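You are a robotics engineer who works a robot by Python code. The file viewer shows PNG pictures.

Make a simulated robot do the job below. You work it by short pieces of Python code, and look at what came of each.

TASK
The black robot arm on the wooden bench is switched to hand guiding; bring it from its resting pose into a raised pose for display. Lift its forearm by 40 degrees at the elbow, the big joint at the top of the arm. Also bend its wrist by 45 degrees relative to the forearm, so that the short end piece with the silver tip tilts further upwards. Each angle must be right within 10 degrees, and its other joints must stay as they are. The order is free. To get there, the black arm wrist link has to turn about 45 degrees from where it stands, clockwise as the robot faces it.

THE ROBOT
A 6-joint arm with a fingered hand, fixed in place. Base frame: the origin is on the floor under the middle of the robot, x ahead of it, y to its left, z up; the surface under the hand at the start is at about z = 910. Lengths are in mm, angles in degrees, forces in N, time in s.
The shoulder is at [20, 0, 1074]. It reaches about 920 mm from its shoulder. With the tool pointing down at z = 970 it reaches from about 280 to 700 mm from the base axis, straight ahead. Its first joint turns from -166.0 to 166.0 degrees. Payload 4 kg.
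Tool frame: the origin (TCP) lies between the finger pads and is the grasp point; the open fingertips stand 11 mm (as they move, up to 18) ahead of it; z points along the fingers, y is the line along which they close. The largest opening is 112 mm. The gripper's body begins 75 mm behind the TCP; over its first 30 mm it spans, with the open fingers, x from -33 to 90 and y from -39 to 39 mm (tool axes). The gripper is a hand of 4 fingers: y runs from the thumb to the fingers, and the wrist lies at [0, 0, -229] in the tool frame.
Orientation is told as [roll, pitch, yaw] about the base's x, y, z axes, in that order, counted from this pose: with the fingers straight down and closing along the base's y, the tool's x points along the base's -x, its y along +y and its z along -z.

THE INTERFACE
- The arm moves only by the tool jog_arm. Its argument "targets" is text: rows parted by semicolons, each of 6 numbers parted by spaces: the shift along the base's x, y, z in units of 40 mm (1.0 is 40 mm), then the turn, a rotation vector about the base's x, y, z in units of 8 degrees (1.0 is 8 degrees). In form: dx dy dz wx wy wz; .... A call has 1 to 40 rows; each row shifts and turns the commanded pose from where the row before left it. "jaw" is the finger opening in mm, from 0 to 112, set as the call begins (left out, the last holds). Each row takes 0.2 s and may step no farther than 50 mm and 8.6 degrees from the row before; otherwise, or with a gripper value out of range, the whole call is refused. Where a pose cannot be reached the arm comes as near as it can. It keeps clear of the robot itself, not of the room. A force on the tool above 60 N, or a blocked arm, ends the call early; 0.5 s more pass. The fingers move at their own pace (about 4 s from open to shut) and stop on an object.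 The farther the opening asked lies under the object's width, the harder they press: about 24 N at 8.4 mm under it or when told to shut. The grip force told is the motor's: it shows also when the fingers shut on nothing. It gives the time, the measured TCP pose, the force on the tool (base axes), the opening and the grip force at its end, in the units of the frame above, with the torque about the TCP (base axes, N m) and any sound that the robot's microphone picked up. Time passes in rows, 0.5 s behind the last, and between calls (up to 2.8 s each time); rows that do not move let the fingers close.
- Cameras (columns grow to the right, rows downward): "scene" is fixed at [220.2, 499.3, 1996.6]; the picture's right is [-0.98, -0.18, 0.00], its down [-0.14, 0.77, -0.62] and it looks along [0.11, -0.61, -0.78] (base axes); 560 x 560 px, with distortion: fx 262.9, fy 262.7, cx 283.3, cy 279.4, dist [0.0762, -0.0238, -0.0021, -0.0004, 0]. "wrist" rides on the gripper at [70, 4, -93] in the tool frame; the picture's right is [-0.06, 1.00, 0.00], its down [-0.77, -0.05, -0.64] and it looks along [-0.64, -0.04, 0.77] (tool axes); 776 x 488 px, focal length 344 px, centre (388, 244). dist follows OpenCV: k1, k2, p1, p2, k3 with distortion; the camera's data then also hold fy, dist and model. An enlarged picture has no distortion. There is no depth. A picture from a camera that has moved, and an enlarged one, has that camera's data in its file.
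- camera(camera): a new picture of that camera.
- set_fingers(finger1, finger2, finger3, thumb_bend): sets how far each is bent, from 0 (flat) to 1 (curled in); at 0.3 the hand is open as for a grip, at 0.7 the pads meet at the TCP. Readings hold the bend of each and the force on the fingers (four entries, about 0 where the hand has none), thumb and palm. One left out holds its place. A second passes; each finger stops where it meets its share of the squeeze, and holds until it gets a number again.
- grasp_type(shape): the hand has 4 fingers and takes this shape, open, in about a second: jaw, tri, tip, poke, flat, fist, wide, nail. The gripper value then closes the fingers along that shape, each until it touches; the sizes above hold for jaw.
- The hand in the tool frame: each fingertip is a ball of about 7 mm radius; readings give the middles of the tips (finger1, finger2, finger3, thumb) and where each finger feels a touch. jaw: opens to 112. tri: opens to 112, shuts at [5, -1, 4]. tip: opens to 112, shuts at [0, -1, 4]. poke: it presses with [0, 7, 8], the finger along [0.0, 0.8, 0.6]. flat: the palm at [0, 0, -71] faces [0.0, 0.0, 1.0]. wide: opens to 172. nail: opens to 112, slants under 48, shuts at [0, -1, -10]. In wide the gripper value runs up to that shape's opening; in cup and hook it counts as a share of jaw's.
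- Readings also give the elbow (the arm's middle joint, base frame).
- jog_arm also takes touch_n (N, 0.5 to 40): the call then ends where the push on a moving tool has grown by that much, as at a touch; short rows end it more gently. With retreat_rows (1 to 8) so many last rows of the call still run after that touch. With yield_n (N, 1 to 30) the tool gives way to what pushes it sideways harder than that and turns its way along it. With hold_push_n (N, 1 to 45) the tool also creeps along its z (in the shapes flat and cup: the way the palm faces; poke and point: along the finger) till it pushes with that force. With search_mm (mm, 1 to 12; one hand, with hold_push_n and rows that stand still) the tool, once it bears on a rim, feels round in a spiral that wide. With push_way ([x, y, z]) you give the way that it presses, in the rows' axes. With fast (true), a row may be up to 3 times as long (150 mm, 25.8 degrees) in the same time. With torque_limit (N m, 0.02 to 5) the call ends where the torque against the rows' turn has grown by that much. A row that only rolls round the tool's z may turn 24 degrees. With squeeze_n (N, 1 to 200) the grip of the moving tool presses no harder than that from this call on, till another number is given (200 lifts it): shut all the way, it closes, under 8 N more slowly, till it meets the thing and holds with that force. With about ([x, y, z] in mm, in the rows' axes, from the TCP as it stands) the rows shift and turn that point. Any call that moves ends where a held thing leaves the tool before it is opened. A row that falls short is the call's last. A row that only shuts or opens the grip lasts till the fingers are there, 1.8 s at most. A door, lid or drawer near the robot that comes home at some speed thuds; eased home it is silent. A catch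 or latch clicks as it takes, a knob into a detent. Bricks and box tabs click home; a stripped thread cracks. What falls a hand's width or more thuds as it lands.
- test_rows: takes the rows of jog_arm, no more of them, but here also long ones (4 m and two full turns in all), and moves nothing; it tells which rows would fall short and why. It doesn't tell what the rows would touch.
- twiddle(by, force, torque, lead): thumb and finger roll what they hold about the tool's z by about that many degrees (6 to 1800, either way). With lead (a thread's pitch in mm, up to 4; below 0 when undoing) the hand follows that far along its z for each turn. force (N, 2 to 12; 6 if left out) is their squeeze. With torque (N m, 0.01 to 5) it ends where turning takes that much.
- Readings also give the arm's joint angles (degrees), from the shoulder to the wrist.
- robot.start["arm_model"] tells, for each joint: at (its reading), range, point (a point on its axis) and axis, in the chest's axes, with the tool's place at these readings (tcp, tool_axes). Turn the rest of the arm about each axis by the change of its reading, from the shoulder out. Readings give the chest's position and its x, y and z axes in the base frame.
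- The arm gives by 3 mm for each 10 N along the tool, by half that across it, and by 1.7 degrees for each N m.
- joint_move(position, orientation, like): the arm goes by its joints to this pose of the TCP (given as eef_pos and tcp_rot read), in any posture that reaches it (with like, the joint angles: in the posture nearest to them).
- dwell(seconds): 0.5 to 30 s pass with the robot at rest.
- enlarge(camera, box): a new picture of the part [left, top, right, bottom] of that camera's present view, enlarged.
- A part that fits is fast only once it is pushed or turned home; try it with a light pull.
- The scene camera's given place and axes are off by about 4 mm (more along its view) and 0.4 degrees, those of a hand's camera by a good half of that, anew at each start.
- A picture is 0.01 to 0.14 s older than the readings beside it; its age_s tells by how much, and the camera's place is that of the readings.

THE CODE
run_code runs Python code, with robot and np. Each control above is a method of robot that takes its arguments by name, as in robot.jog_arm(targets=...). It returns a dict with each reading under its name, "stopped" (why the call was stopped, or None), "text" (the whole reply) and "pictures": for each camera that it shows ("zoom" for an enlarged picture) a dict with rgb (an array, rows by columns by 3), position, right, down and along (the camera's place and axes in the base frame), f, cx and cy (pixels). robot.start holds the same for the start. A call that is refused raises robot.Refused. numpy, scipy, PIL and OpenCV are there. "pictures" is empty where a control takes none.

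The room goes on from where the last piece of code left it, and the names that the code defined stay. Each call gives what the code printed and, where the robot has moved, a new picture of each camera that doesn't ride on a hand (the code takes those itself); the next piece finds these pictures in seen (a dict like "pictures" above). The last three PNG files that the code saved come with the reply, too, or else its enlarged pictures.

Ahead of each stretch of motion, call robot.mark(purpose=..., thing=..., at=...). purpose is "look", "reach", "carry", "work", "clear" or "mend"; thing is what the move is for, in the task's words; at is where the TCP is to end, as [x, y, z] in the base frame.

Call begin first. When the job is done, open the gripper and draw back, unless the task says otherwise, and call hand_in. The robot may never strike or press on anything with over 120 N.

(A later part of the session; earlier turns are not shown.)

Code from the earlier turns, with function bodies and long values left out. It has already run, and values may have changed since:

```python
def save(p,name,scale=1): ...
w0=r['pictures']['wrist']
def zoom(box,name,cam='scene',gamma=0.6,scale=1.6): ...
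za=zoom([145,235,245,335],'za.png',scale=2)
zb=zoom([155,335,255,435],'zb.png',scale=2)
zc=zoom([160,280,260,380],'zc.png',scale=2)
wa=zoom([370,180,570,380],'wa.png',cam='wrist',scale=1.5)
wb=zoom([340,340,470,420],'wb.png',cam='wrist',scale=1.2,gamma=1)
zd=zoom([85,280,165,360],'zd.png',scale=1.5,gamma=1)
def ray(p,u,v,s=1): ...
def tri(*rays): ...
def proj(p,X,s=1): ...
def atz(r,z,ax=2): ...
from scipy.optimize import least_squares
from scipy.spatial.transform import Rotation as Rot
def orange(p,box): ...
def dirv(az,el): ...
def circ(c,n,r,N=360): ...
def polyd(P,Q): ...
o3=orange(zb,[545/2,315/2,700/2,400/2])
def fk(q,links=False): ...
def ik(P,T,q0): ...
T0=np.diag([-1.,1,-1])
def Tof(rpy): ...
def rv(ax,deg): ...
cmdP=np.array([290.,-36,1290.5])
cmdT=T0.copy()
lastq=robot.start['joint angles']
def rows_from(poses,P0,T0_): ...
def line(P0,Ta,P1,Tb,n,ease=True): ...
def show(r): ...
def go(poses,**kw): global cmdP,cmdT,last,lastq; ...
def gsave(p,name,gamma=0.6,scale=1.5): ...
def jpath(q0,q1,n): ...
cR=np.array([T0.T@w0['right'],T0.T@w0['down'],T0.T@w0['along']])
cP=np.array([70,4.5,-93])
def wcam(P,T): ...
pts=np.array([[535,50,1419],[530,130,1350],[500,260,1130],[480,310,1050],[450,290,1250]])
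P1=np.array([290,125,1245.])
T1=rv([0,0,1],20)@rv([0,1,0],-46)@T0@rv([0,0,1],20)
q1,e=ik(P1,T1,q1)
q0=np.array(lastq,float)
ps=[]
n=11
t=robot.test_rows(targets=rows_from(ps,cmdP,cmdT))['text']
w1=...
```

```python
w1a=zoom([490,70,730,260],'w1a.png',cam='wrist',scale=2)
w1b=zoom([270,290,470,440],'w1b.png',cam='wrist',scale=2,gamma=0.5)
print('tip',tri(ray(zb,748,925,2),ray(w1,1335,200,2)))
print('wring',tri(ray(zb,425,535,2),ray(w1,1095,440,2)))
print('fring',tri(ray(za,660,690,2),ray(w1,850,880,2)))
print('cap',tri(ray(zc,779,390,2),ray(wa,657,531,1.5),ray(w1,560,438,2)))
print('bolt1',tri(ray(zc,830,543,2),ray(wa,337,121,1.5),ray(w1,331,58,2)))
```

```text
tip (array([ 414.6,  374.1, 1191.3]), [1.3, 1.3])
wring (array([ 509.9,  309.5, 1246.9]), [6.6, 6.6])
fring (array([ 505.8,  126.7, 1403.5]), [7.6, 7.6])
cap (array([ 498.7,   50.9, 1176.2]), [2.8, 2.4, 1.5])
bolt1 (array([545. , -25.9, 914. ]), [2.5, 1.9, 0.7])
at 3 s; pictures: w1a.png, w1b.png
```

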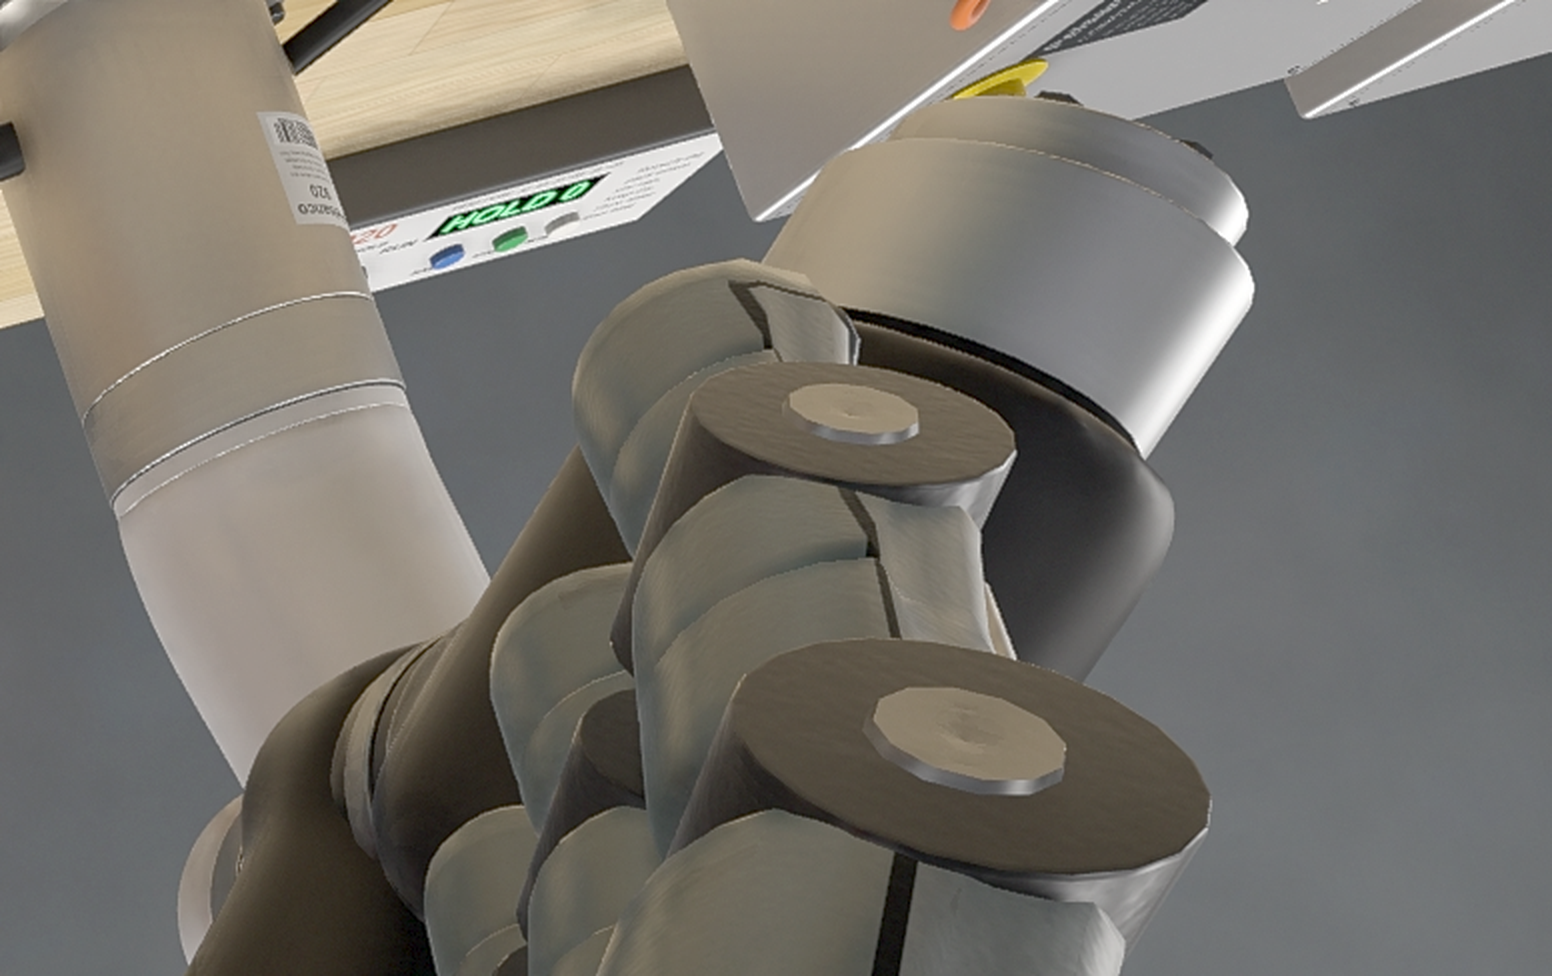

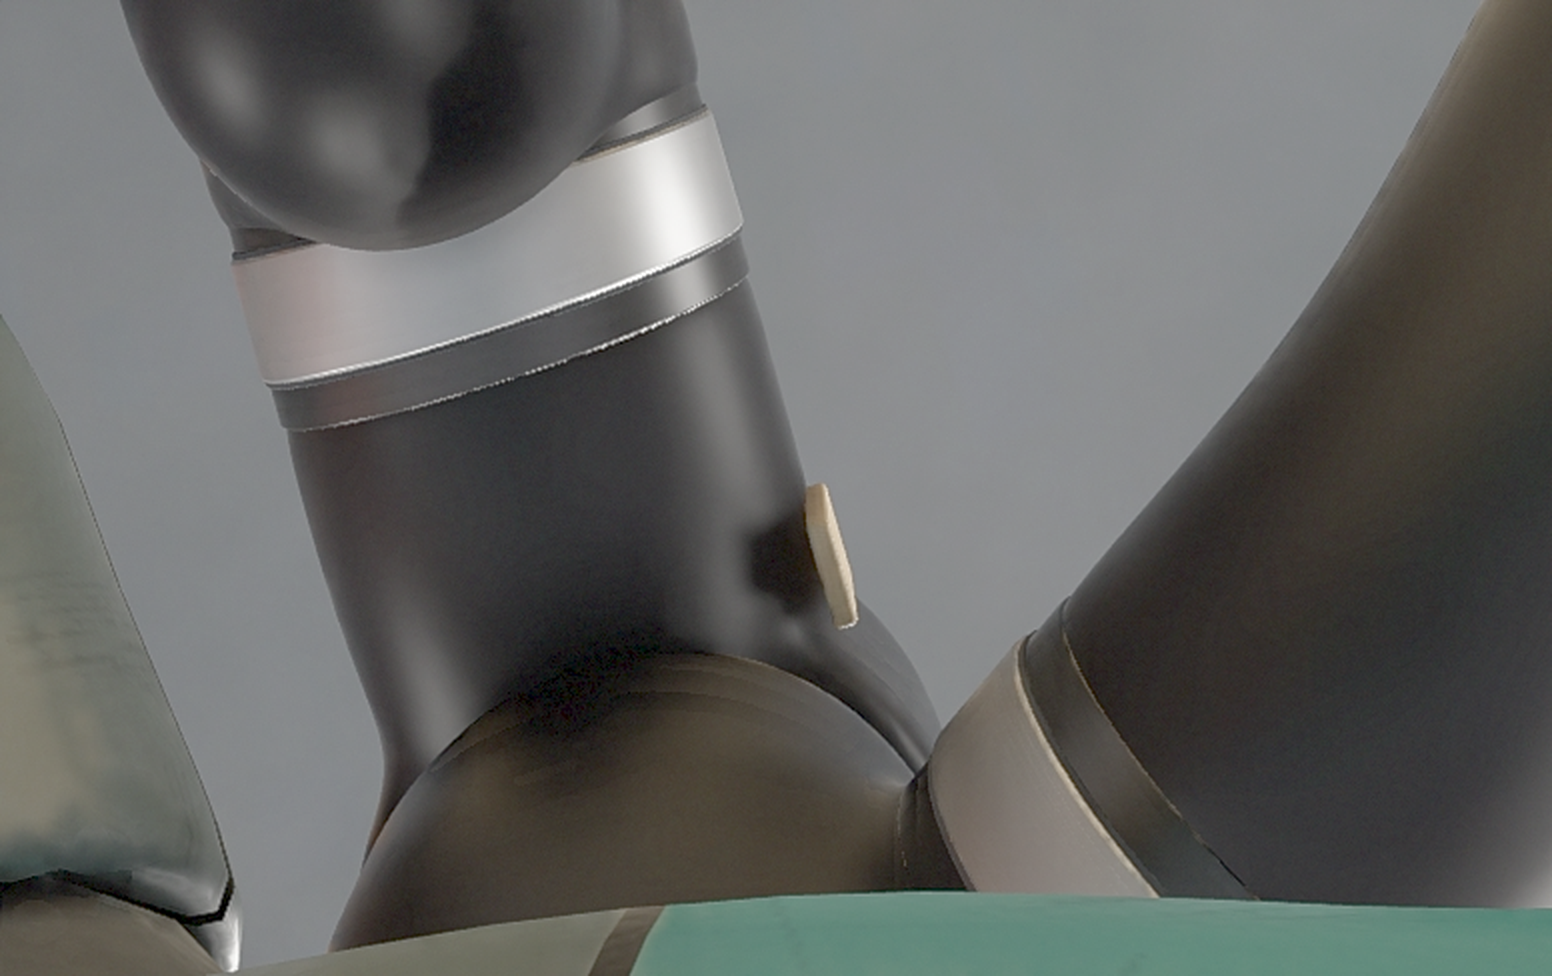

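```python
def adj(p,x):
    R=Rot.from_rotvec(np.radians(x[3:6])).as_matrix();q=dict(p)
    q['position']=p['position']+x[:3]
    for k in('right','down','along'): q[k]=R@p[k]
    return q
ties=[[('s',zc,830,543,2),('w',wa,337,121,1.5),('w',w1,331,58,2)],
      [('s',zc,710,901,2),('w',wa,682,103,1.5),('w',w1,596,3,2)],
      [('s',zc,777,390,2),('w',wa,657,531,1.5),('w',w1,560,438,2)],
      [('s',zc,726,632,2),('w',wa,449,175,1.5),('w',w1,442,87,2)],
      [('s',zc,676,764,2),('w',wa,574,171,1.5),('w',w1,533,66,2)],
      [('s',zd,350,310,1.5),('w',wb,553,390,1.2)],
      [('s',zd,224,499,1.5),('w',w1,664,372,2)],
      [('s',zc,874,188,2),('w',wa,64,277,1.5),('w',w1,165,264,2)]]
def f(x):
    res=list(x[:3]/4)+list(x[3:]/0.4)
    for t in ties:
        rs=[ray(adj(p,x) if k=='s' else p,u,v,s) for k,p,u,v,s in t]
        A=np.zeros((3,3));b=np.zeros(3)
        for o,d in rs:
            M=np.eye(3)-np.outer(d,d);A+=M;b+=M@o
        X=np.linalg.solve(A,b)
        for o,d in rs: res+=list(np.cross(X-o,d)/1.0)
    return np.array(res)
s=least_squares(f,np.zeros(6));sx=s.x;print(sx.round(2),np.abs(s.fun[6:]).max())
S=lambda p:adj(p,sx)
def cres(p,pts,c,n,r,s=2): return polyd(np.array(pts,float),proj(p,circ(c,n,r,120),s))/s/p['f']*np.dot(c-p['position'],p['along'])
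def sres(p,pts,c,n,r,s=2):
    out=[]
    for u,v in pts:
        o,d=ray(p,u,v,s);m=np.cross(d,n);out.append(abs((c-o)@m)/np.linalg.norm(m)-r)
    return np.array(out)
tipA_w=[(835,160),(870,143),(920,138),(980,143),(1040,154),(1100,172),(1160,200),(1210,230),(1245,265),(1252,290)]
tipA_s=[(622,922),(640,940),(680,950),(730,946),(780,924),(820,897),(850,868),(863,842)]
def ftip(c,n,r,L,rc):
    return np.r_[cres(w1a,tipA_w,c,n,r),cres(S(zb),tipA_s,c,n,r),sres(w1a,[(830,165),(765,258),(1250,300),(1145,455)],c,n,r),sres(S(zb),[(604,848),(620,915),(848,760),(863,835)],c,n,r),0.2*cres(S(zb),o3,c-L*n,n,rc,1)]
s=least_squares(lambda x:ftip(x[:3],dirv(*x[3:5]),*x[5:]),[417,368,1198,110,-43,33,130,16]);print('tip',s.x.round(1),np.sqrt(np.mean(s.fun**2)),dirv(*s.x[3:5]))
xt=s.x
def ffr(c,n,r,h):
    return np.r_[cres(S(za),[(480,728),(560,731),(660,733),(760,735),(836,737)],c+h*n,n,r),cres(S(za),[(484,648),(560,644),(660,646),(760,651),(838,659)],c-h*n,n,r),
     sres(S(za),[(482,655),(479,722),(839,665),(837,730)],c,n,r),
     cres(w1b,[(1022,645),(1020,680),(1040,730),(1075,790),(1115,845),(1155,890)],c+h*n,n,r),cres(w1b,[(935,745),(930,780),(945,835),(970,885)],c-h*n,n,r),sres(w1b,[(1015,645),(945,730)],c,n,r)]
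s=least_squares(lambda x:ffr(x[:3],dirv(*x[3:5]),*x[5:]),[506,127,1403,105,-35,42,10]);print('fring',s.x.round(1),np.sqrt(np.mean(s.fun**2)),dirv(*s.x[3:5]))
xf=s.x
def fwr(c,n,r,h):
    return np.r_[cres(S(zb),[(410,455),(392,500),(380,550),(378,600),(385,640)],c+h*n,n,r),cres(S(zb),[(462,420),(440,460),(422,510),(412,560),(410,610),(420,650)],c-h*n,n,r),sres(S(zb),[(400,653),(425,657)],c,n,r),
       cres(w1a,[(385,675),(355,720),(343,770),(350,825)],c+h*n,n,r)]
s=least_squares(lambda x:fwr(x[:3],dirv(*x[3:5]),*x[5:]),[510,309,1247,15,0,32,4]);print('wring',s.x.round(1),np.sqrt(np.mean(s.fun**2)),dirv(*s.x[3:5]))
xw=s.x
```

```text
[-0.14  0.15  2.31 -0.01 -0.29 -0.32] 1.0648680609954795
tip [ 419.5  364.5 1201.7  116.5  -41.3   29.4   20.6  340.1] 0.49099331449011646 [-0.33513905  0.67295969 -0.65939902]
fring [ 507.4  132.1 1403.3   98.7  -33.    42.     9.6] 0.14234478599913944 [-0.12706854  0.82944575 -0.5439424 ]
wring [ 509.1  311.6 1252.9    9.6   10.7   29.6    3.4] 0.7565924065255523 [0.96882276 0.16338313 0.18624827]
at 3 s; pictures: none, as the robot has not moved
```

```python
from PIL import ImageDraw
s=least_squares(lambda x:ftip(x[:3],dirv(*x[3:5]),*x[5:]),[419.5,364.5,1201.7,116,-42,29.4,125,16],loss='soft_l1',bounds=([0,0,0,0,-90,0,90,10],[2000,2000,2000,180,0,50,160,25]));print('tip',s.x.round(1),np.sqrt(np.mean(s.fun**2)),dirv(*s.x[3:5]))
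xt=s.x;e0=dirv(*xt[3:5]);tipc=xt[:3]
ze=zoom([170,355,240,425],'ze.png',scale=2,gamma=0.5)
def over(p,circs,name,s=2,gamma=0.5,pts=[]):
    im=gsave(p,name,gamma,s);d=ImageDraw.Draw(im)
    for c,n,r in circs:
        for u,v in proj(p,circ(c,n,r,90),s): d.ellipse([u-1,v-1,u+1,v+1],fill=(0,255,0))
        u,v=proj(p,c,s);d.ellipse([u-3,v-3,u+3,v+3],fill=(255,0,0))
    for X in pts:
        u,v=proj(p,X,s);d.ellipse([u-3,v-3,u+3,v+3],fill=(0,120,255))
    im.save(name)
cs=[(tipc,e0,xt[5]),(tipc-xt[6]*e0,e0,xt[7]),(xw[:3]+xw[6]*dirv(*xw[3:5]),dirv(*xw[3:5]),xw[5]),(xw[:3]-xw[6]*dirv(*xw[3:5]),dirv(*xw[3:5]),xw[5])]
over(S(ze),cs,'o1.png');over(w1a,cs,'o2.png')
# white disc: where its ray meets a cylinder of r=37 about the end piece
o,d=ray(S(zb),622,632,2)
for R_ in (34,37,40):
    ts=np.arange(600,900,0.2);X=o+ts[:,None]*d;rad=np.linalg.norm(np.cross(X-tipc,e0),axis=1);i=np.argmax(rad<R_);B=X[i];sB=(B-tipc)@e0;print(R_,B.round(1),sB.round(1),((B-tipc-sB*e0)/R_).round(2))
print(sres(S(zb),[(545,780),(535,730),(865,670),(835,520),(815,430)],tipc,e0,0),sres(w1a,[(1160,560),(1100,665),(570,465),(490,590)],tipc,e0,0))
```

```text
tip [ 419.6  364.6 1201.9  116.   -40.7   29.4  121.7   25. ] 0.5717646361091036 [-0.33236727  0.68131489 -0.6521825 ]
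34 [ 444.5  333.4 1278.5] -79.5 [-0.04  0.68  0.73]
37 [ 443.4  334.2 1281.9] -80.8 [-0.08  0.67  0.74]
40 [ 442.4  334.9 1285. ] -82.0 [-0.11  0.66  0.74]
[38.82326878 38.42157207 38.46543862 39.5207515  39.69108112] [38.95988542 40.62184355 37.80660465 37.7511433 ]
at 3 s; pictures: ze.png, o1.png, o2.png
```

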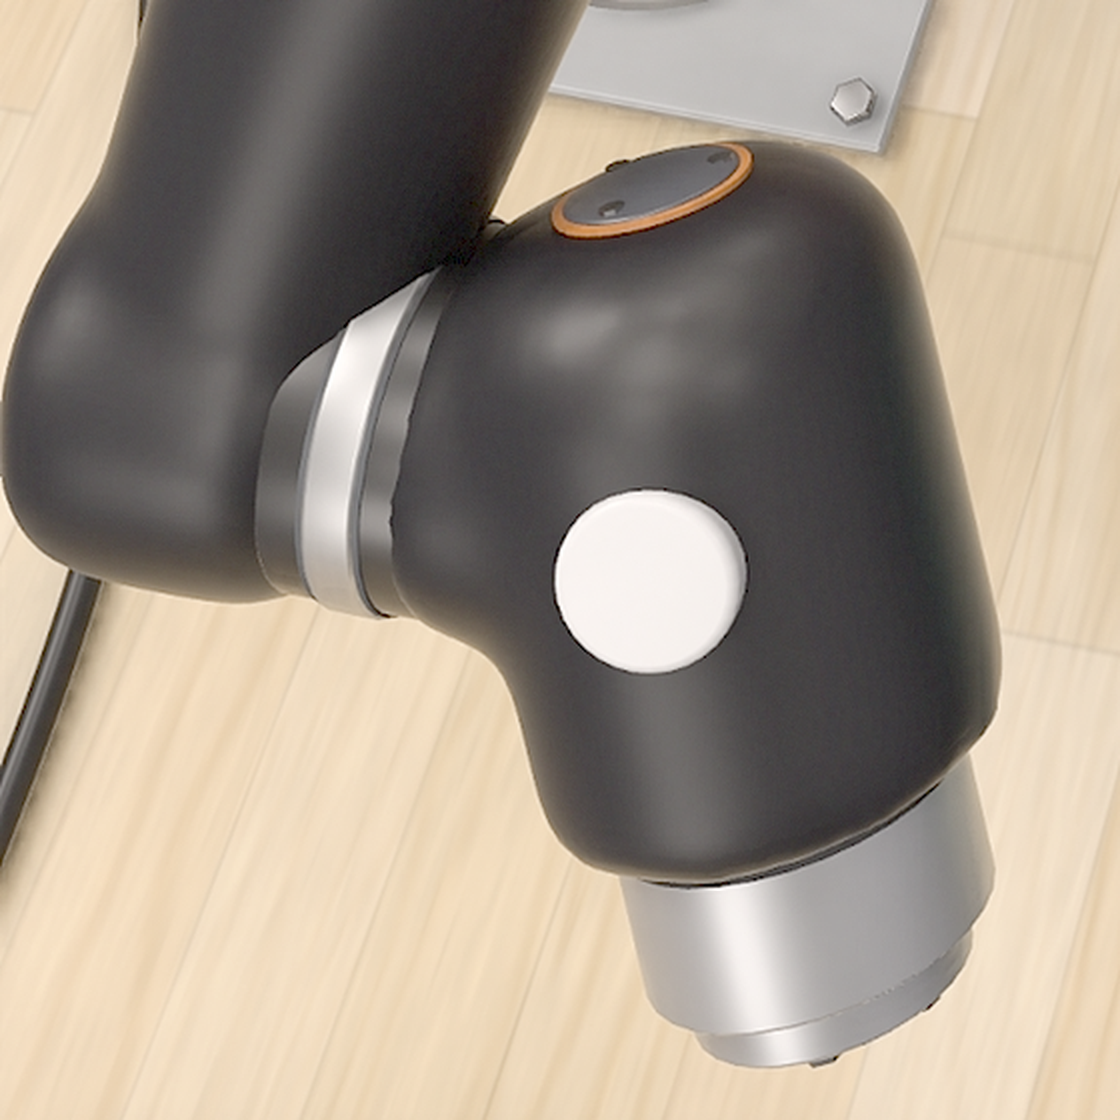

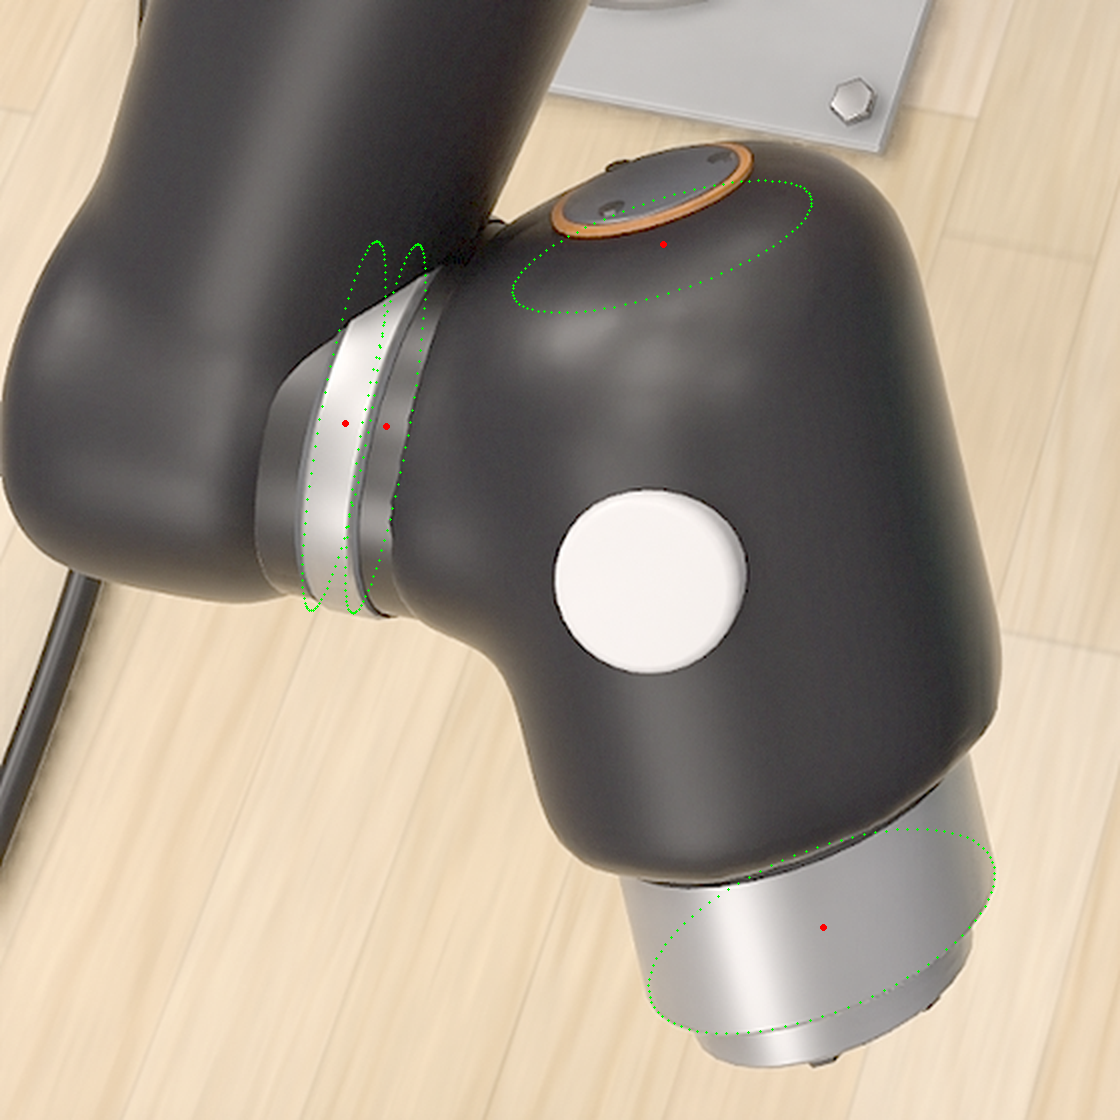

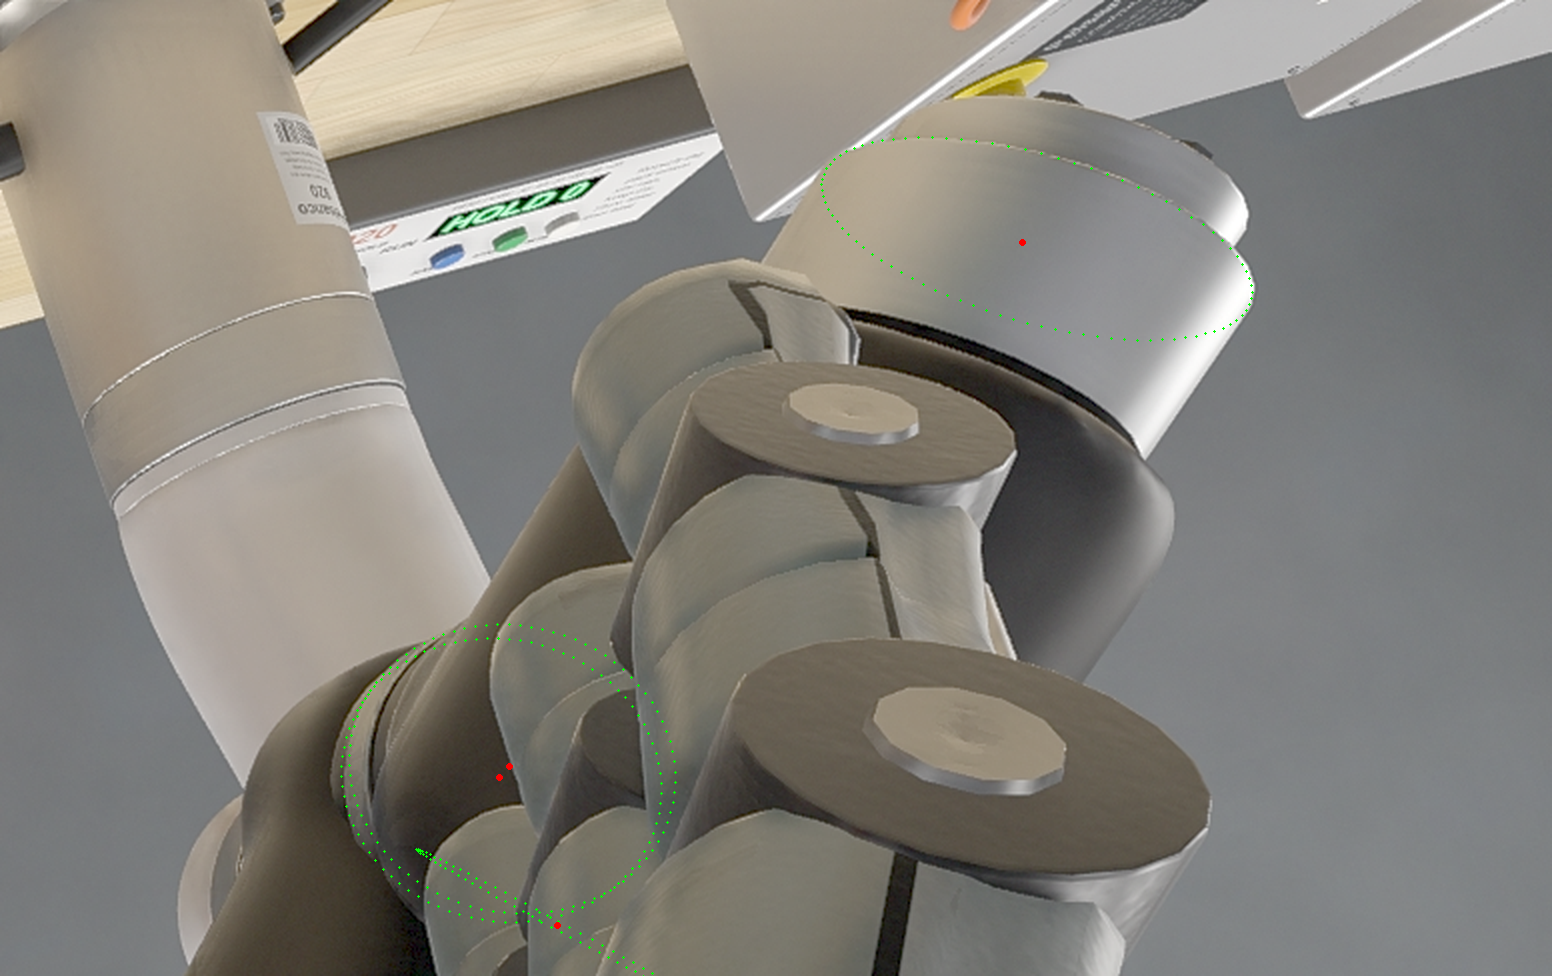

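```python
wrL=[(348,325),(330,365),(315,415),(304,470),(300,520),(301,565),(310,595),(325,608)]
wrR=[(432,272),(412,305),(390,355),(372,410),(360,470),(355,520),(356,565),(365,598),(385,615)]
def fwr(c,n,r,h):
    return np.r_[cres(S(ze),wrL,c+h*n,n,r),cres(S(ze),wrR+[(492,217)],c-h*n,n,r),
       cres(w1a,[(395,662),(350,705),(332,760),(340,815)],c+h*n,n,r),cres(w1a,[(425,652),(385,700),(368,770),(372,820)],c-h*n,n,r)]
for a0 in [(10,0),(15,-10),(5,5)]:
    s=least_squares(lambda x:fwr(x[:3],dirv(*x[3:5]),*x[5:]),[503,311,1253,*a0,33,4]);print('wring',s.x.round(1),np.sqrt(np.mean(s.fun**2)),dirv(*s.x[3:5]))
xw=s.x
a6=dirv(*xw[3:5]);f0=dirv(*xf[3:5]);print('a.f',a6@f0,'a.e',a6@e0)
# elbow seam
seam=[(565,200),(520,235),(485,290),(463,350),(455,420),(460,480),(475,530),(490,555)]
def fel(x):
    c=x[:3];n=dirv(x[3],x[4]);r=x[5]
    return np.r_[cres(S(za),seam,c,n,r),sres(S(za),[(600,197),(680,206)],c,n,r),sres(w1b,[(340,925),(385,815),(470,720),(680,652),(780,675),(870,735)],c,n,x[6])*0.5,(x[6]-r+3)*0.3]
s=least_squares(fel,[570,50,1452,9,0,52,50]);print('elbow',s.x.round(1),np.sqrt(np.mean(s.fun**2)));xe=s.x
# upper arm ring
def fup(x):
    c=x[:3];n=np.array([x[4],x[5],1.]);n/=np.linalg.norm(n)
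    return np.r_[cres(w1b,[(268,385),(330,380),(420,358),(520,325),(620,288),(700,252),(740,228)],c,n,x[3]),sres(w1b,[(234,270),(263,370),(709,115),(742,215)],c,n,x[3]),sres(S(za),[(397,680),(415,725)],c,n,x[3]),cres(S(za),[(398,672),(420,705),(450,725),(475,735)],c,n,x[3])]
s=least_squares(fup,[620,50,1330,45,0,0]);print('upper',s.x.round(2),np.sqrt(np.mean(s.fun**2)));xu=s.x
cs=[(xw[:3]+xw[6]*a6,a6,xw[5]),(xw[:3]-xw[6]*a6,a6,xw[5]),(xe[:3],dirv(*xe[3:5]),xe[5]),(xu[:3],[xu[4],xu[5],1],xu[3]),(xf[:3]+xf[6]*f0,f0,xf[5])]
over(S(ze),cs,'o1.png',1.5);over(S(za),cs,'o2.png',1.5);over(w1,cs,'o3.png')
```

```text
wring [ 498.4  307.4 1257.3   -2.    -1.4   33.7    5. ] 0.6602692140188154 [ 0.99909491 -0.03501101 -0.02415768]
wring [ 498.4  307.4 1257.3   -2.    -1.4   33.7    5. ] 0.6602692140284206 [ 0.99909474 -0.03501383 -0.02416054]
wring [ 498.4  307.4 1257.3   -2.    -1.4   33.7    5. ] 0.6602692139153558 [ 0.99909485 -0.03501212 -0.02415831]
a.f -0.1428534436807192 a.e -0.3401650800964025
elbow [ 585.5   36.1 1400.1    5.6   12.6   49.7   23.5] 3.218363235855781
upper [ 5.98480e+02  4.90600e+01  1.30401e+03  4.46500e+01 -1.70000e-01
  3.00000e-02] 0.3479614228846965
at 3 s; pictures: o1.png, o2.png, o3.png
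```

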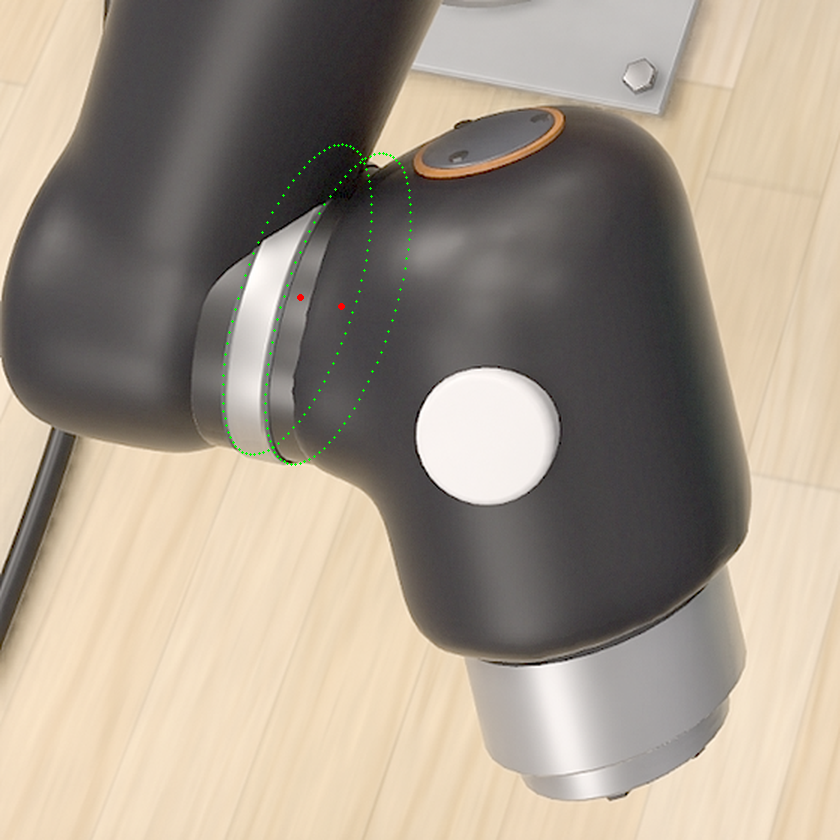

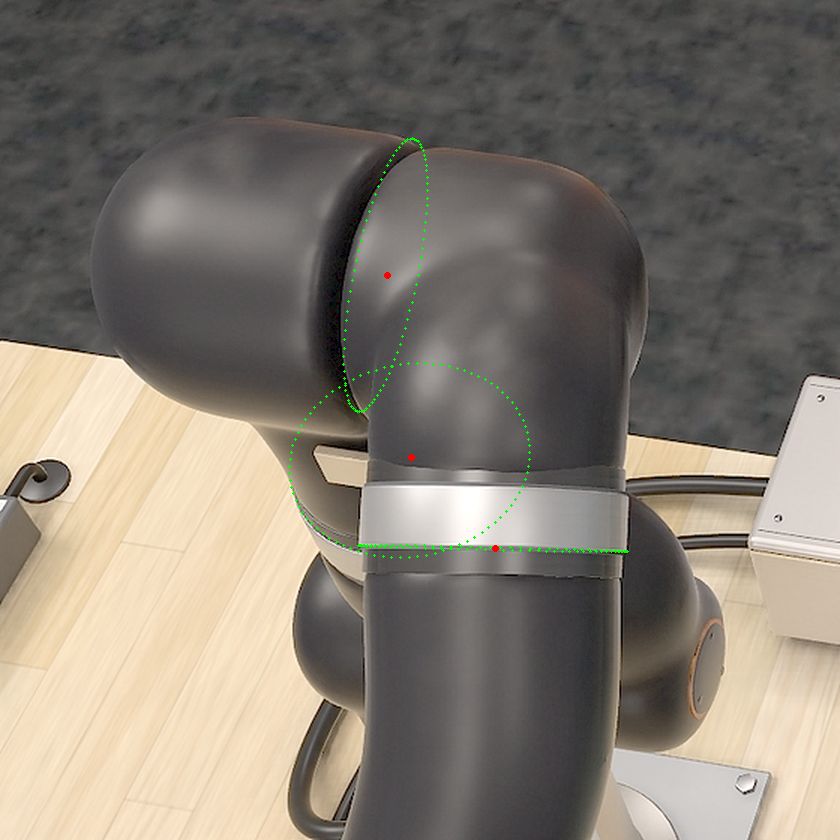

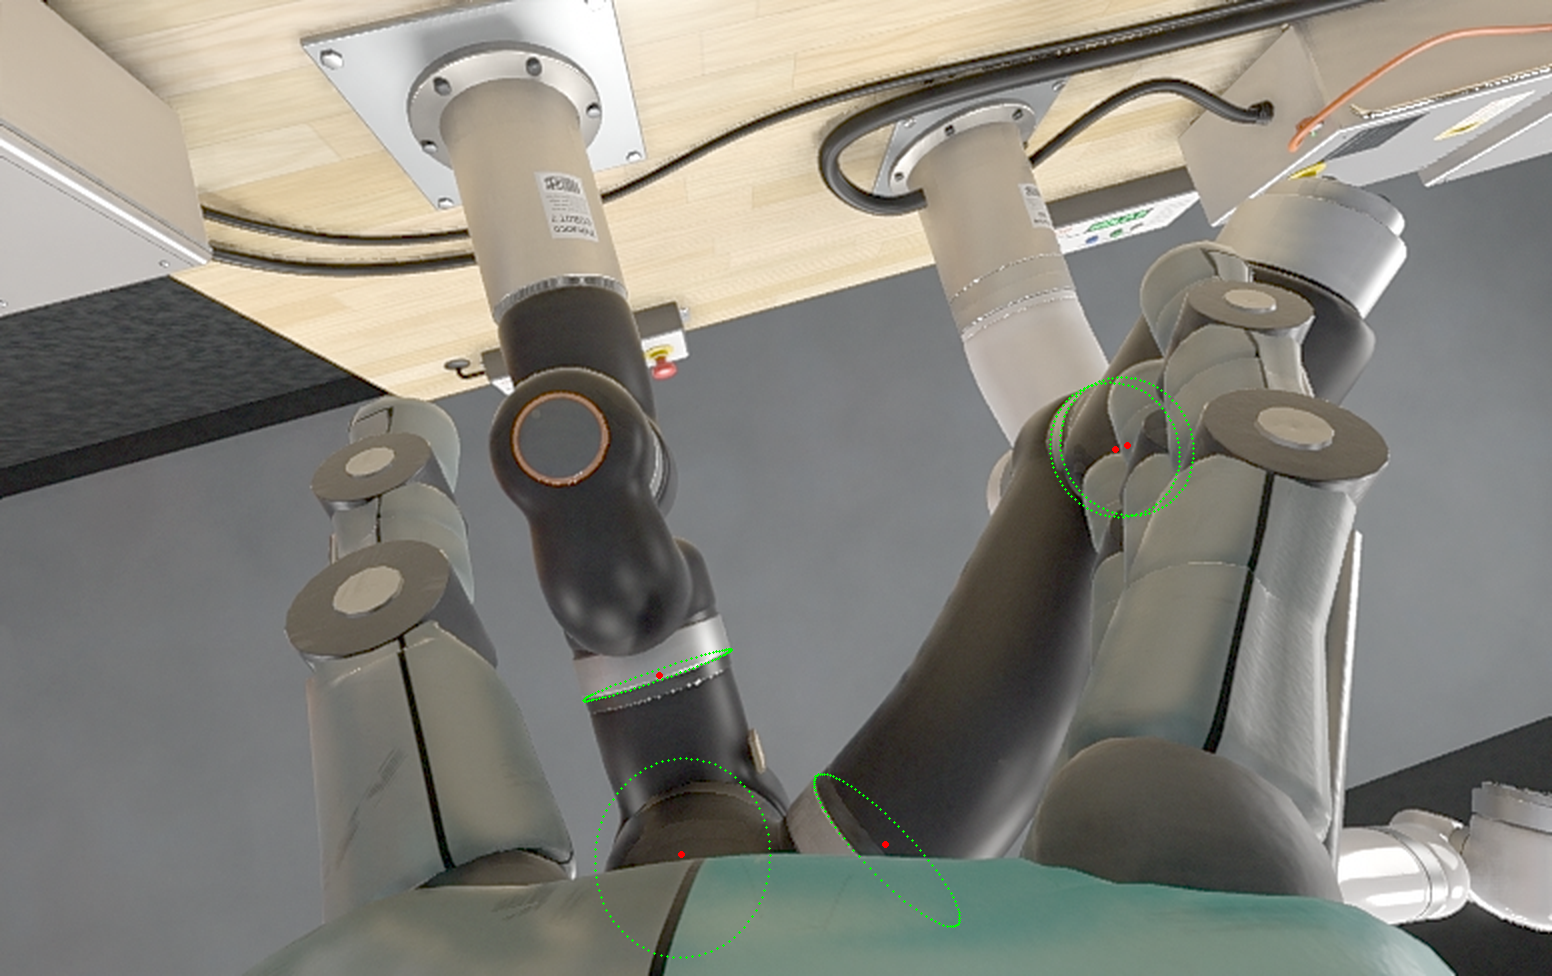

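```python
X_=np.array([1.,0,0])
sil=[(335,940),(358,875),(385,815),(430,757),(470,720),(680,652),(730,658),(780,675),(830,702),(870,735),(905,775)]
def fel(x,free):
    n=dirv(x[5],x[6]) if free else X_
    c=x[:3];r=x[3]
    return np.r_[cres(S(za),seam,c,n,r-x[4]),sres(S(za),[(600,197),(680,206)],c,n,r),0.5*sres(S(za),[(380,160),(480,175),(350,563),(450,580)],c,n,x[7]),cres(w1b,sil,c-x[8]*n,n,r-x[9]),(x[4]-1)*0.5,(x[8]-55)*0.1,(x[9]-1)*0.5,x[5:7]*0.001]
for free in (1,0):
    s=least_squares(fel,[555,50,1452,50,1,0,0,52,55,1],args=(free,));print('elbow',s.x.round(1),np.sqrt(np.mean(s.fun**2)));xe=s.x
print('forearm axis at that y',xf[:3]+f0*(xe[1]-xf[1])/f0[1])
s=least_squares(lambda x:fwr(x[:3],X_,*x[3:]),[503,311,1253,33,4]);print('wring',s.x.round(1),np.sqrt(np.mean(s.fun**2)));xw2=s.x
s=least_squares(lambda x:ftip(x[:3],dirv(*x[3:5]),*x[5:]),[419.5,364.5,1201.7,116,-42,29.4,131,16.5]);print('tip',s.x.round(1),np.sqrt(np.mean(s.fun**2)),dirv(*s.x[3:5]))
xt=s.x;e0=dirv(*xt[3:5]);tipc=xt[:3]
cs=[(xe[:3],X_,xe[3]-xe[4]),(xe[:3]-xe[8]*X_,X_,xe[3]-xe[9])]
over(S(za),cs,'o2.png',1.5);over(w1b,cs,'o3.png',1.5)
```

```text
elbow [ 5.6880e+02  4.8000e+01  1.4081e+03  5.2000e+01  2.6000e+00 -6.0000e-01
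  0.0000e+00  5.3400e+01  1.4300e+01  6.0000e-01] 0.8552718243538193
elbow [5.6890e+02 4.8200e+01 1.4082e+03 5.2000e+01 2.5000e+00 0.0000e+00
 0.0000e+00 5.3400e+01 1.4400e+01 5.0000e-01] 0.8631509171416716
forearm axis at that y [ 520.23953338   48.18551324 1458.31626012]
wring [ 500.2  308.1 1256.4   32.7    4.9] 0.6763349678386642
tip [ 419.8  364.3 1201.7  115.5  -41.8   29.4  132.3   15.9] 0.1491317234573717 [-0.32124899  0.67312161 -0.66611289]
at 3 s; pictures: o2.png, o3.png
```

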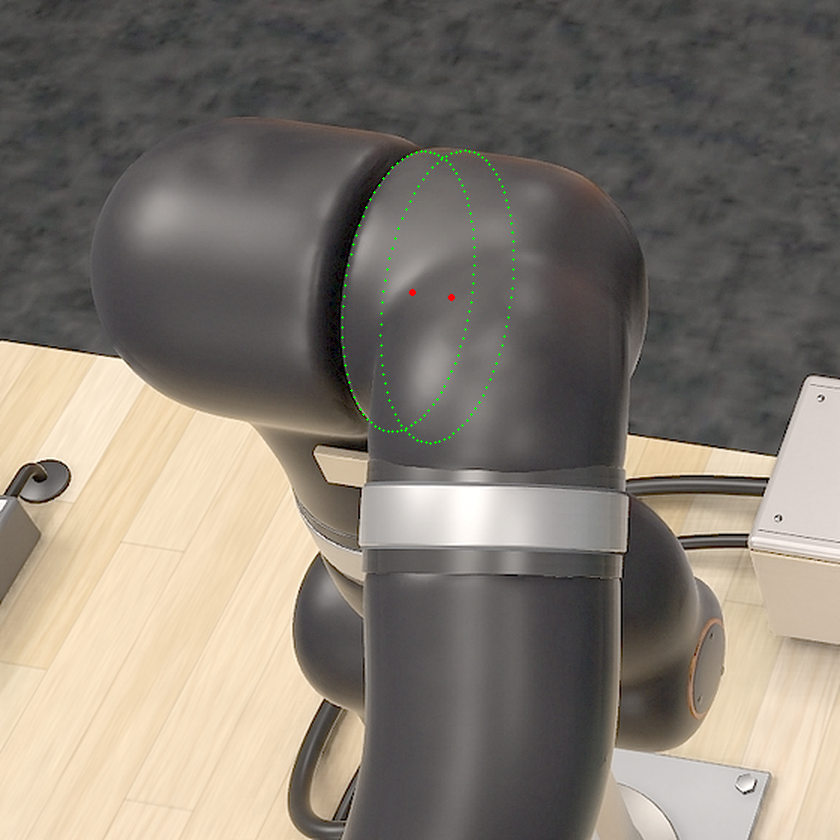

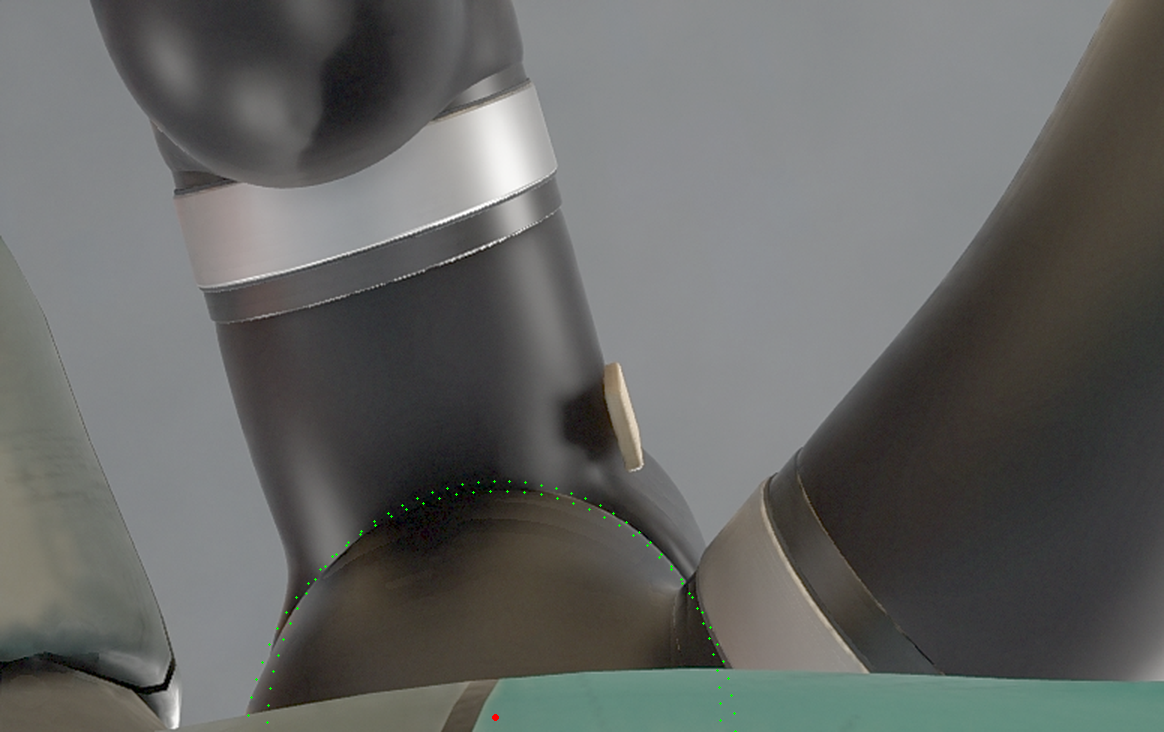

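```python
def sr(p,pts,c,n,s=2):
    out=[]
    for u,v in pts:
        o,d=ray(p,u,v,s);m=np.cross(d,n);r_=abs((c-o)@m)/np.linalg.norm(m)
        t=np.linalg.lstsq(np.c_[d,-n],c-o,rcond=None)[0];out.append((round(float(t[1]),1),round(float(r_),1)))
    return out
print(sr(S(ze),[(975,745),(993,715),(1001,670),(992,600),(960,460),(920,270),(890,200),(620,877),(580,860),(552,830),(535,780),(520,705)],tipc,e0))
print(sr(w1a,[(1145,460),(1165,482),(1174,515),(1165,550),(1130,610),(1100,660)],tipc,e0))
EL=np.array([0,48.2,1408.2]);WR=np.array([0,308,1256.8])
zt=X_-(X_@e0)*e0;zt/=np.linalg.norm(zt);yt=np.cross(zt,e0);TG=np.c_[e0,yt,zt];print(TG.round(3))
G=tipc-38*e0-5*zt;print(G)
def carry(P,T,a,b):
    Rb=rv(X_,b);Ra=rv(X_,a)
    p=WR+Rb@(P-WR);p=EL+Ra@(p-EL);return p,Ra@Rb@T
q=lastq
for d in (90,70,50,0):
    q,e=ik(G-d*zt,TG,q);print(d,(G-d*zt).round(),q.round(),round(e,1))
for a,b in [(10,11),(20,22),(30,34),(40,45),(0,45),(40,0)]:
    p,t=carry(G,TG,a,b);qq,e=ik(p,t,q);print(a,b,p.round(),qq.round(),round(e,1))
p,t=carry(G,TG,40,45)
for d in (50,90,120):
    qq,e=ik(p-d*t[:,2],t,q);print(d,qq.round(),round(e,1))
```

```text
[(-21.6, 30.9), (-25.7, 34.9), (-33.0, 37.8), (-45.4, 38.9), (-70.9, 38.9), (-105.0, 39.3), (-118.3, 37.1), (-21.0, 29.7), (-26.4, 35.2), (-33.1, 38.4), (-42.3, 39.2), (-55.4, 38.8)]
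[(-24.0, 29.9), (-26.1, 33.6), (-30.1, 36.8), (-35.1, 38.4), (-44.5, 39.1), (-52.5, 39.6)]
[[-0.321  0.     0.947]
 [ 0.673  0.703  0.228]
 [-0.666  0.711 -0.226]]
[ 427.27099883  337.59976597 1228.16680982]
90 [ 342.  317. 1249.] [-83.   5.   0. 131.  66.  -5.  -1.] 0.0
70 [ 361.  322. 1244.] [-79.   7.   0. 129.  63.  -8.  -2.] 0.0
50 [ 380.  326. 1239.] [-75.   8.   0. 128.  60. -10.  -3.] 0.0
0 [ 427.  338. 1228.] [-67.  13.   0. 123.  54. -15.  -7.] 0.0
10 11 [ 427.  368. 1288.] [-68.  11.   0. 115.  52. -16.   6.] 0.0
20 22 [ 427.  385. 1353.] [-68.  10.   0. 108.  53. -17.  19.] 0.0
30 34 [ 427.  388. 1421.] [-69.   9.   0. 100.  54. -18.  34.] 0.0
40 45 [ 427.  376. 1486.] [-69.   9.   0.  92.  57. -18.  48.] 0.0
0 45 [ 427.  349. 1257.] [-67.  15.   0. 127.  61. -32.  44.] 0.0
40 0 [ 427.  386. 1456.] [-68.   7.   0.  89.  49.  -3.   0.] 0.0
50 [-77.   6.   0.  99.  66. -18.  53.] 0.0
90 [-84.   4.   0. 104.  74. -18.  56.] 0.0
120 [-90.   3.   0. 108.  80. -16.  59.] 0.0
at 3 s; pictures: none, as the robot has not moved
```

```python
handpts=np.array([[19,63,4],[0,63,4],[-19,63,4],[0,-64,3],[19,60,-25],[-19,60,-25],[0,-62,-25],[90,30,-80],[90,-30,-80],[0,0,-71],[-33,39,-75],[-33,-39,-75]],float)
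caps=[(tipc-100*e0,tipc-25*e0,42),(tipc-25*e0,tipc-5*e0,32),(np.array([507,132,1403.]),np.array([500,190,1365.]),44),(np.array([500,190,1365.]),np.array([530,308,1257.]),42)]
def clear(P,T,caps=caps):
    H=P+handpts@T.T;m=1e9
    for A,B,r in caps:
        t=np.clip((H-A)@(B-A)/((B-A)@(B-A)),0,1);m=min(m,(np.linalg.norm(H-(A+t[:,None]*(B-A)),axis=1)-r-8).min())
    return round(m)
PG=G-85*zt
q2,e=ik(PG,TG,[-83,5,0,131,66,-5,-1])
ps=line(cmdP,cmdT,PG,TG,11)
q=lastq
for p,t in ps:
    q,e=ik(p,t,q);print(p.round(),clear(p,t),q.round(),round(e,1))
print(robot.test_rows(targets=rows_from(ps,cmdP,cmdT))['text'])
pj=jpath(lastq,q2,11)
print([(p.round().tolist(),clear(p,t)) for p,t in pj])
print(robot.test_rows(targets=rows_from(pj,cmdP,cmdT))['text'])
```

```text
[ 293.  136. 1245.] 130 [-47. -30.   0. 133.  23.  30. -61.] 0.0
[ 298.  151. 1245.] 118 [-54. -28.   0. 134.  28.  26. -57.] 0.0
[ 303.  169. 1246.] 105 [-60. -26.   0. 135.  34.  22. -50.] 0.0
[ 309.  189. 1246.] 92 [-66. -23.   0. 136.  39.  17. -44.] 0.0
[ 315.  211. 1246.] 81 [-71. -19.   0. 136.  44.  12. -36.] 0.0
[ 322.  233. 1246.] 71 [-75. -15.   0. 136.  49.   7. -29.] 0.0
[ 328.  254. 1247.] 63 [-77. -10.   0. 136.  53.   3. -21.] 0.0
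[ 334.  274. 1247.] 58 [-79.  -5.   0. 135.  57.  -1. -15.] 0.0
[ 339.  292. 1247.] 56 [-80.  -1.   0. 133.  60.  -3.  -9.] 0.0
[ 344.  307. 1247.] 56 [-81.   3.   0. 132.  63.  -5.  -4.] 0.0
[ 347.  318. 1247.] 57 [-82.   5.   0. 130.  65.  -6.  -1.] 0.0
every row is in reach
fingertips at the last pose, as now bent (base frame): [[346.0, 376.0, 1278.0], [352.0, 363.0, 1290.0], [358.0, 350.0, 1303.0], [350.0, 274.0, 1201.0]]
[([300.0, 132.0, 1242.0], 125), ([313.0, 141.0, 1239.0], 108), ([327.0, 154.0, 1236.0], 88), ([340.0, 170.0, 1233.0], 68), ([351.0, 189.0, 1232.0], 48), ([359.0, 210.0, 1232.0], 31), ([363.0, 234.0, 1233.0], 21), ([363.0, 258.0, 1236.0], 21), ([359.0, 282.0, 1240.0], 30), ([353.0, 302.0, 1244.0], 44), ([347.0, 318.0, 1247.0], 57)]
every row is in reach
fingertips at the last pose, as now bent (base frame): [[346.0, 376.0, 1278.0], [352.0, 363.0, 1290.0], [358.0, 350.0, 1303.0], [350.0, 274.0, 1201.0]]
at 3 s; pictures: scene
```

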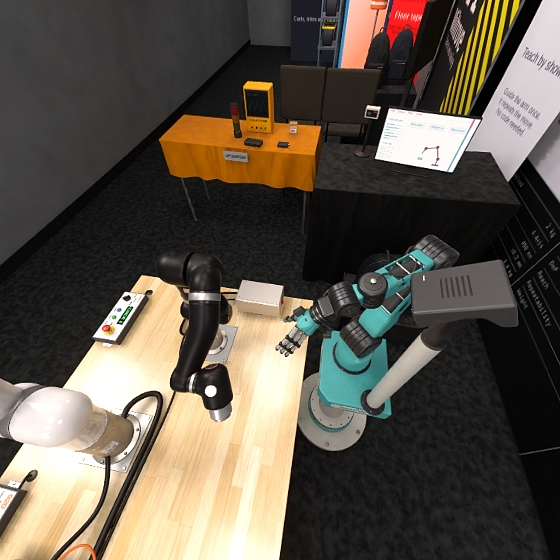

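```python
robot.mark(purpose='reach',thing='black arm wrist link',at=PG.round(1).tolist())
r=go(ps)
w2=robot.camera(camera='wrist')['pictures']['wrist']
disc=tipc-81.5*e0+41*yt
cs=[(tipc,e0,29.4),(tipc-22*e0,e0,29.4),(tipc-45*e0,e0,39),(disc,yt,15),(xe[:3]-14*X_,X_,51.5),(xf[:3]+xf[6]*f0,f0,xf[5]),(xw2[:3],X_,xw2[3])]
over(w2,cs,'o1.png')
zf=zoom([150,310,310,470],'zf.png',scale=2)
```

```text
time_s: 5.2
eef_pos: [348.2, 318.6, 1248.8]
tcp_rot: [72.1, -41.7, -64.0]
contact_force: [0.6, -0.3, 0.6]
ft_torque: [0.04, 0.02, 0.0]
opening: 112.0
gripper_force: 0.1
shape: jaw
bend: [0.3, 0.3, 0.3, 0.3]
finger forces: [0.0, 0.0, 0.0, 0.0, 0.0, 0.0]
fingertips: [[19.4, 62.6, 4.9], [-0.6, 62.1, 4.3], [-18.9, 62.0, 5.0], [-0.2, -64.4, 3.4]]
joint angles: [-81.3, 5.4, 0.0, 130.4, 64.7, -6.2, -1.6]
elbow: [29.3, 69.5, 1456.3]
joints allow a turn about the tool's z of: [170.0, -170.0]
chest position: [1.4, 0.9, 1074.7]
chest axes: [[1.0, 0.0, 0.0], [0.0, 1.0, 0.0], [0.0, 0.0, 1.0]]
at 5 s; pictures: scene, o1.png, zf.png
```

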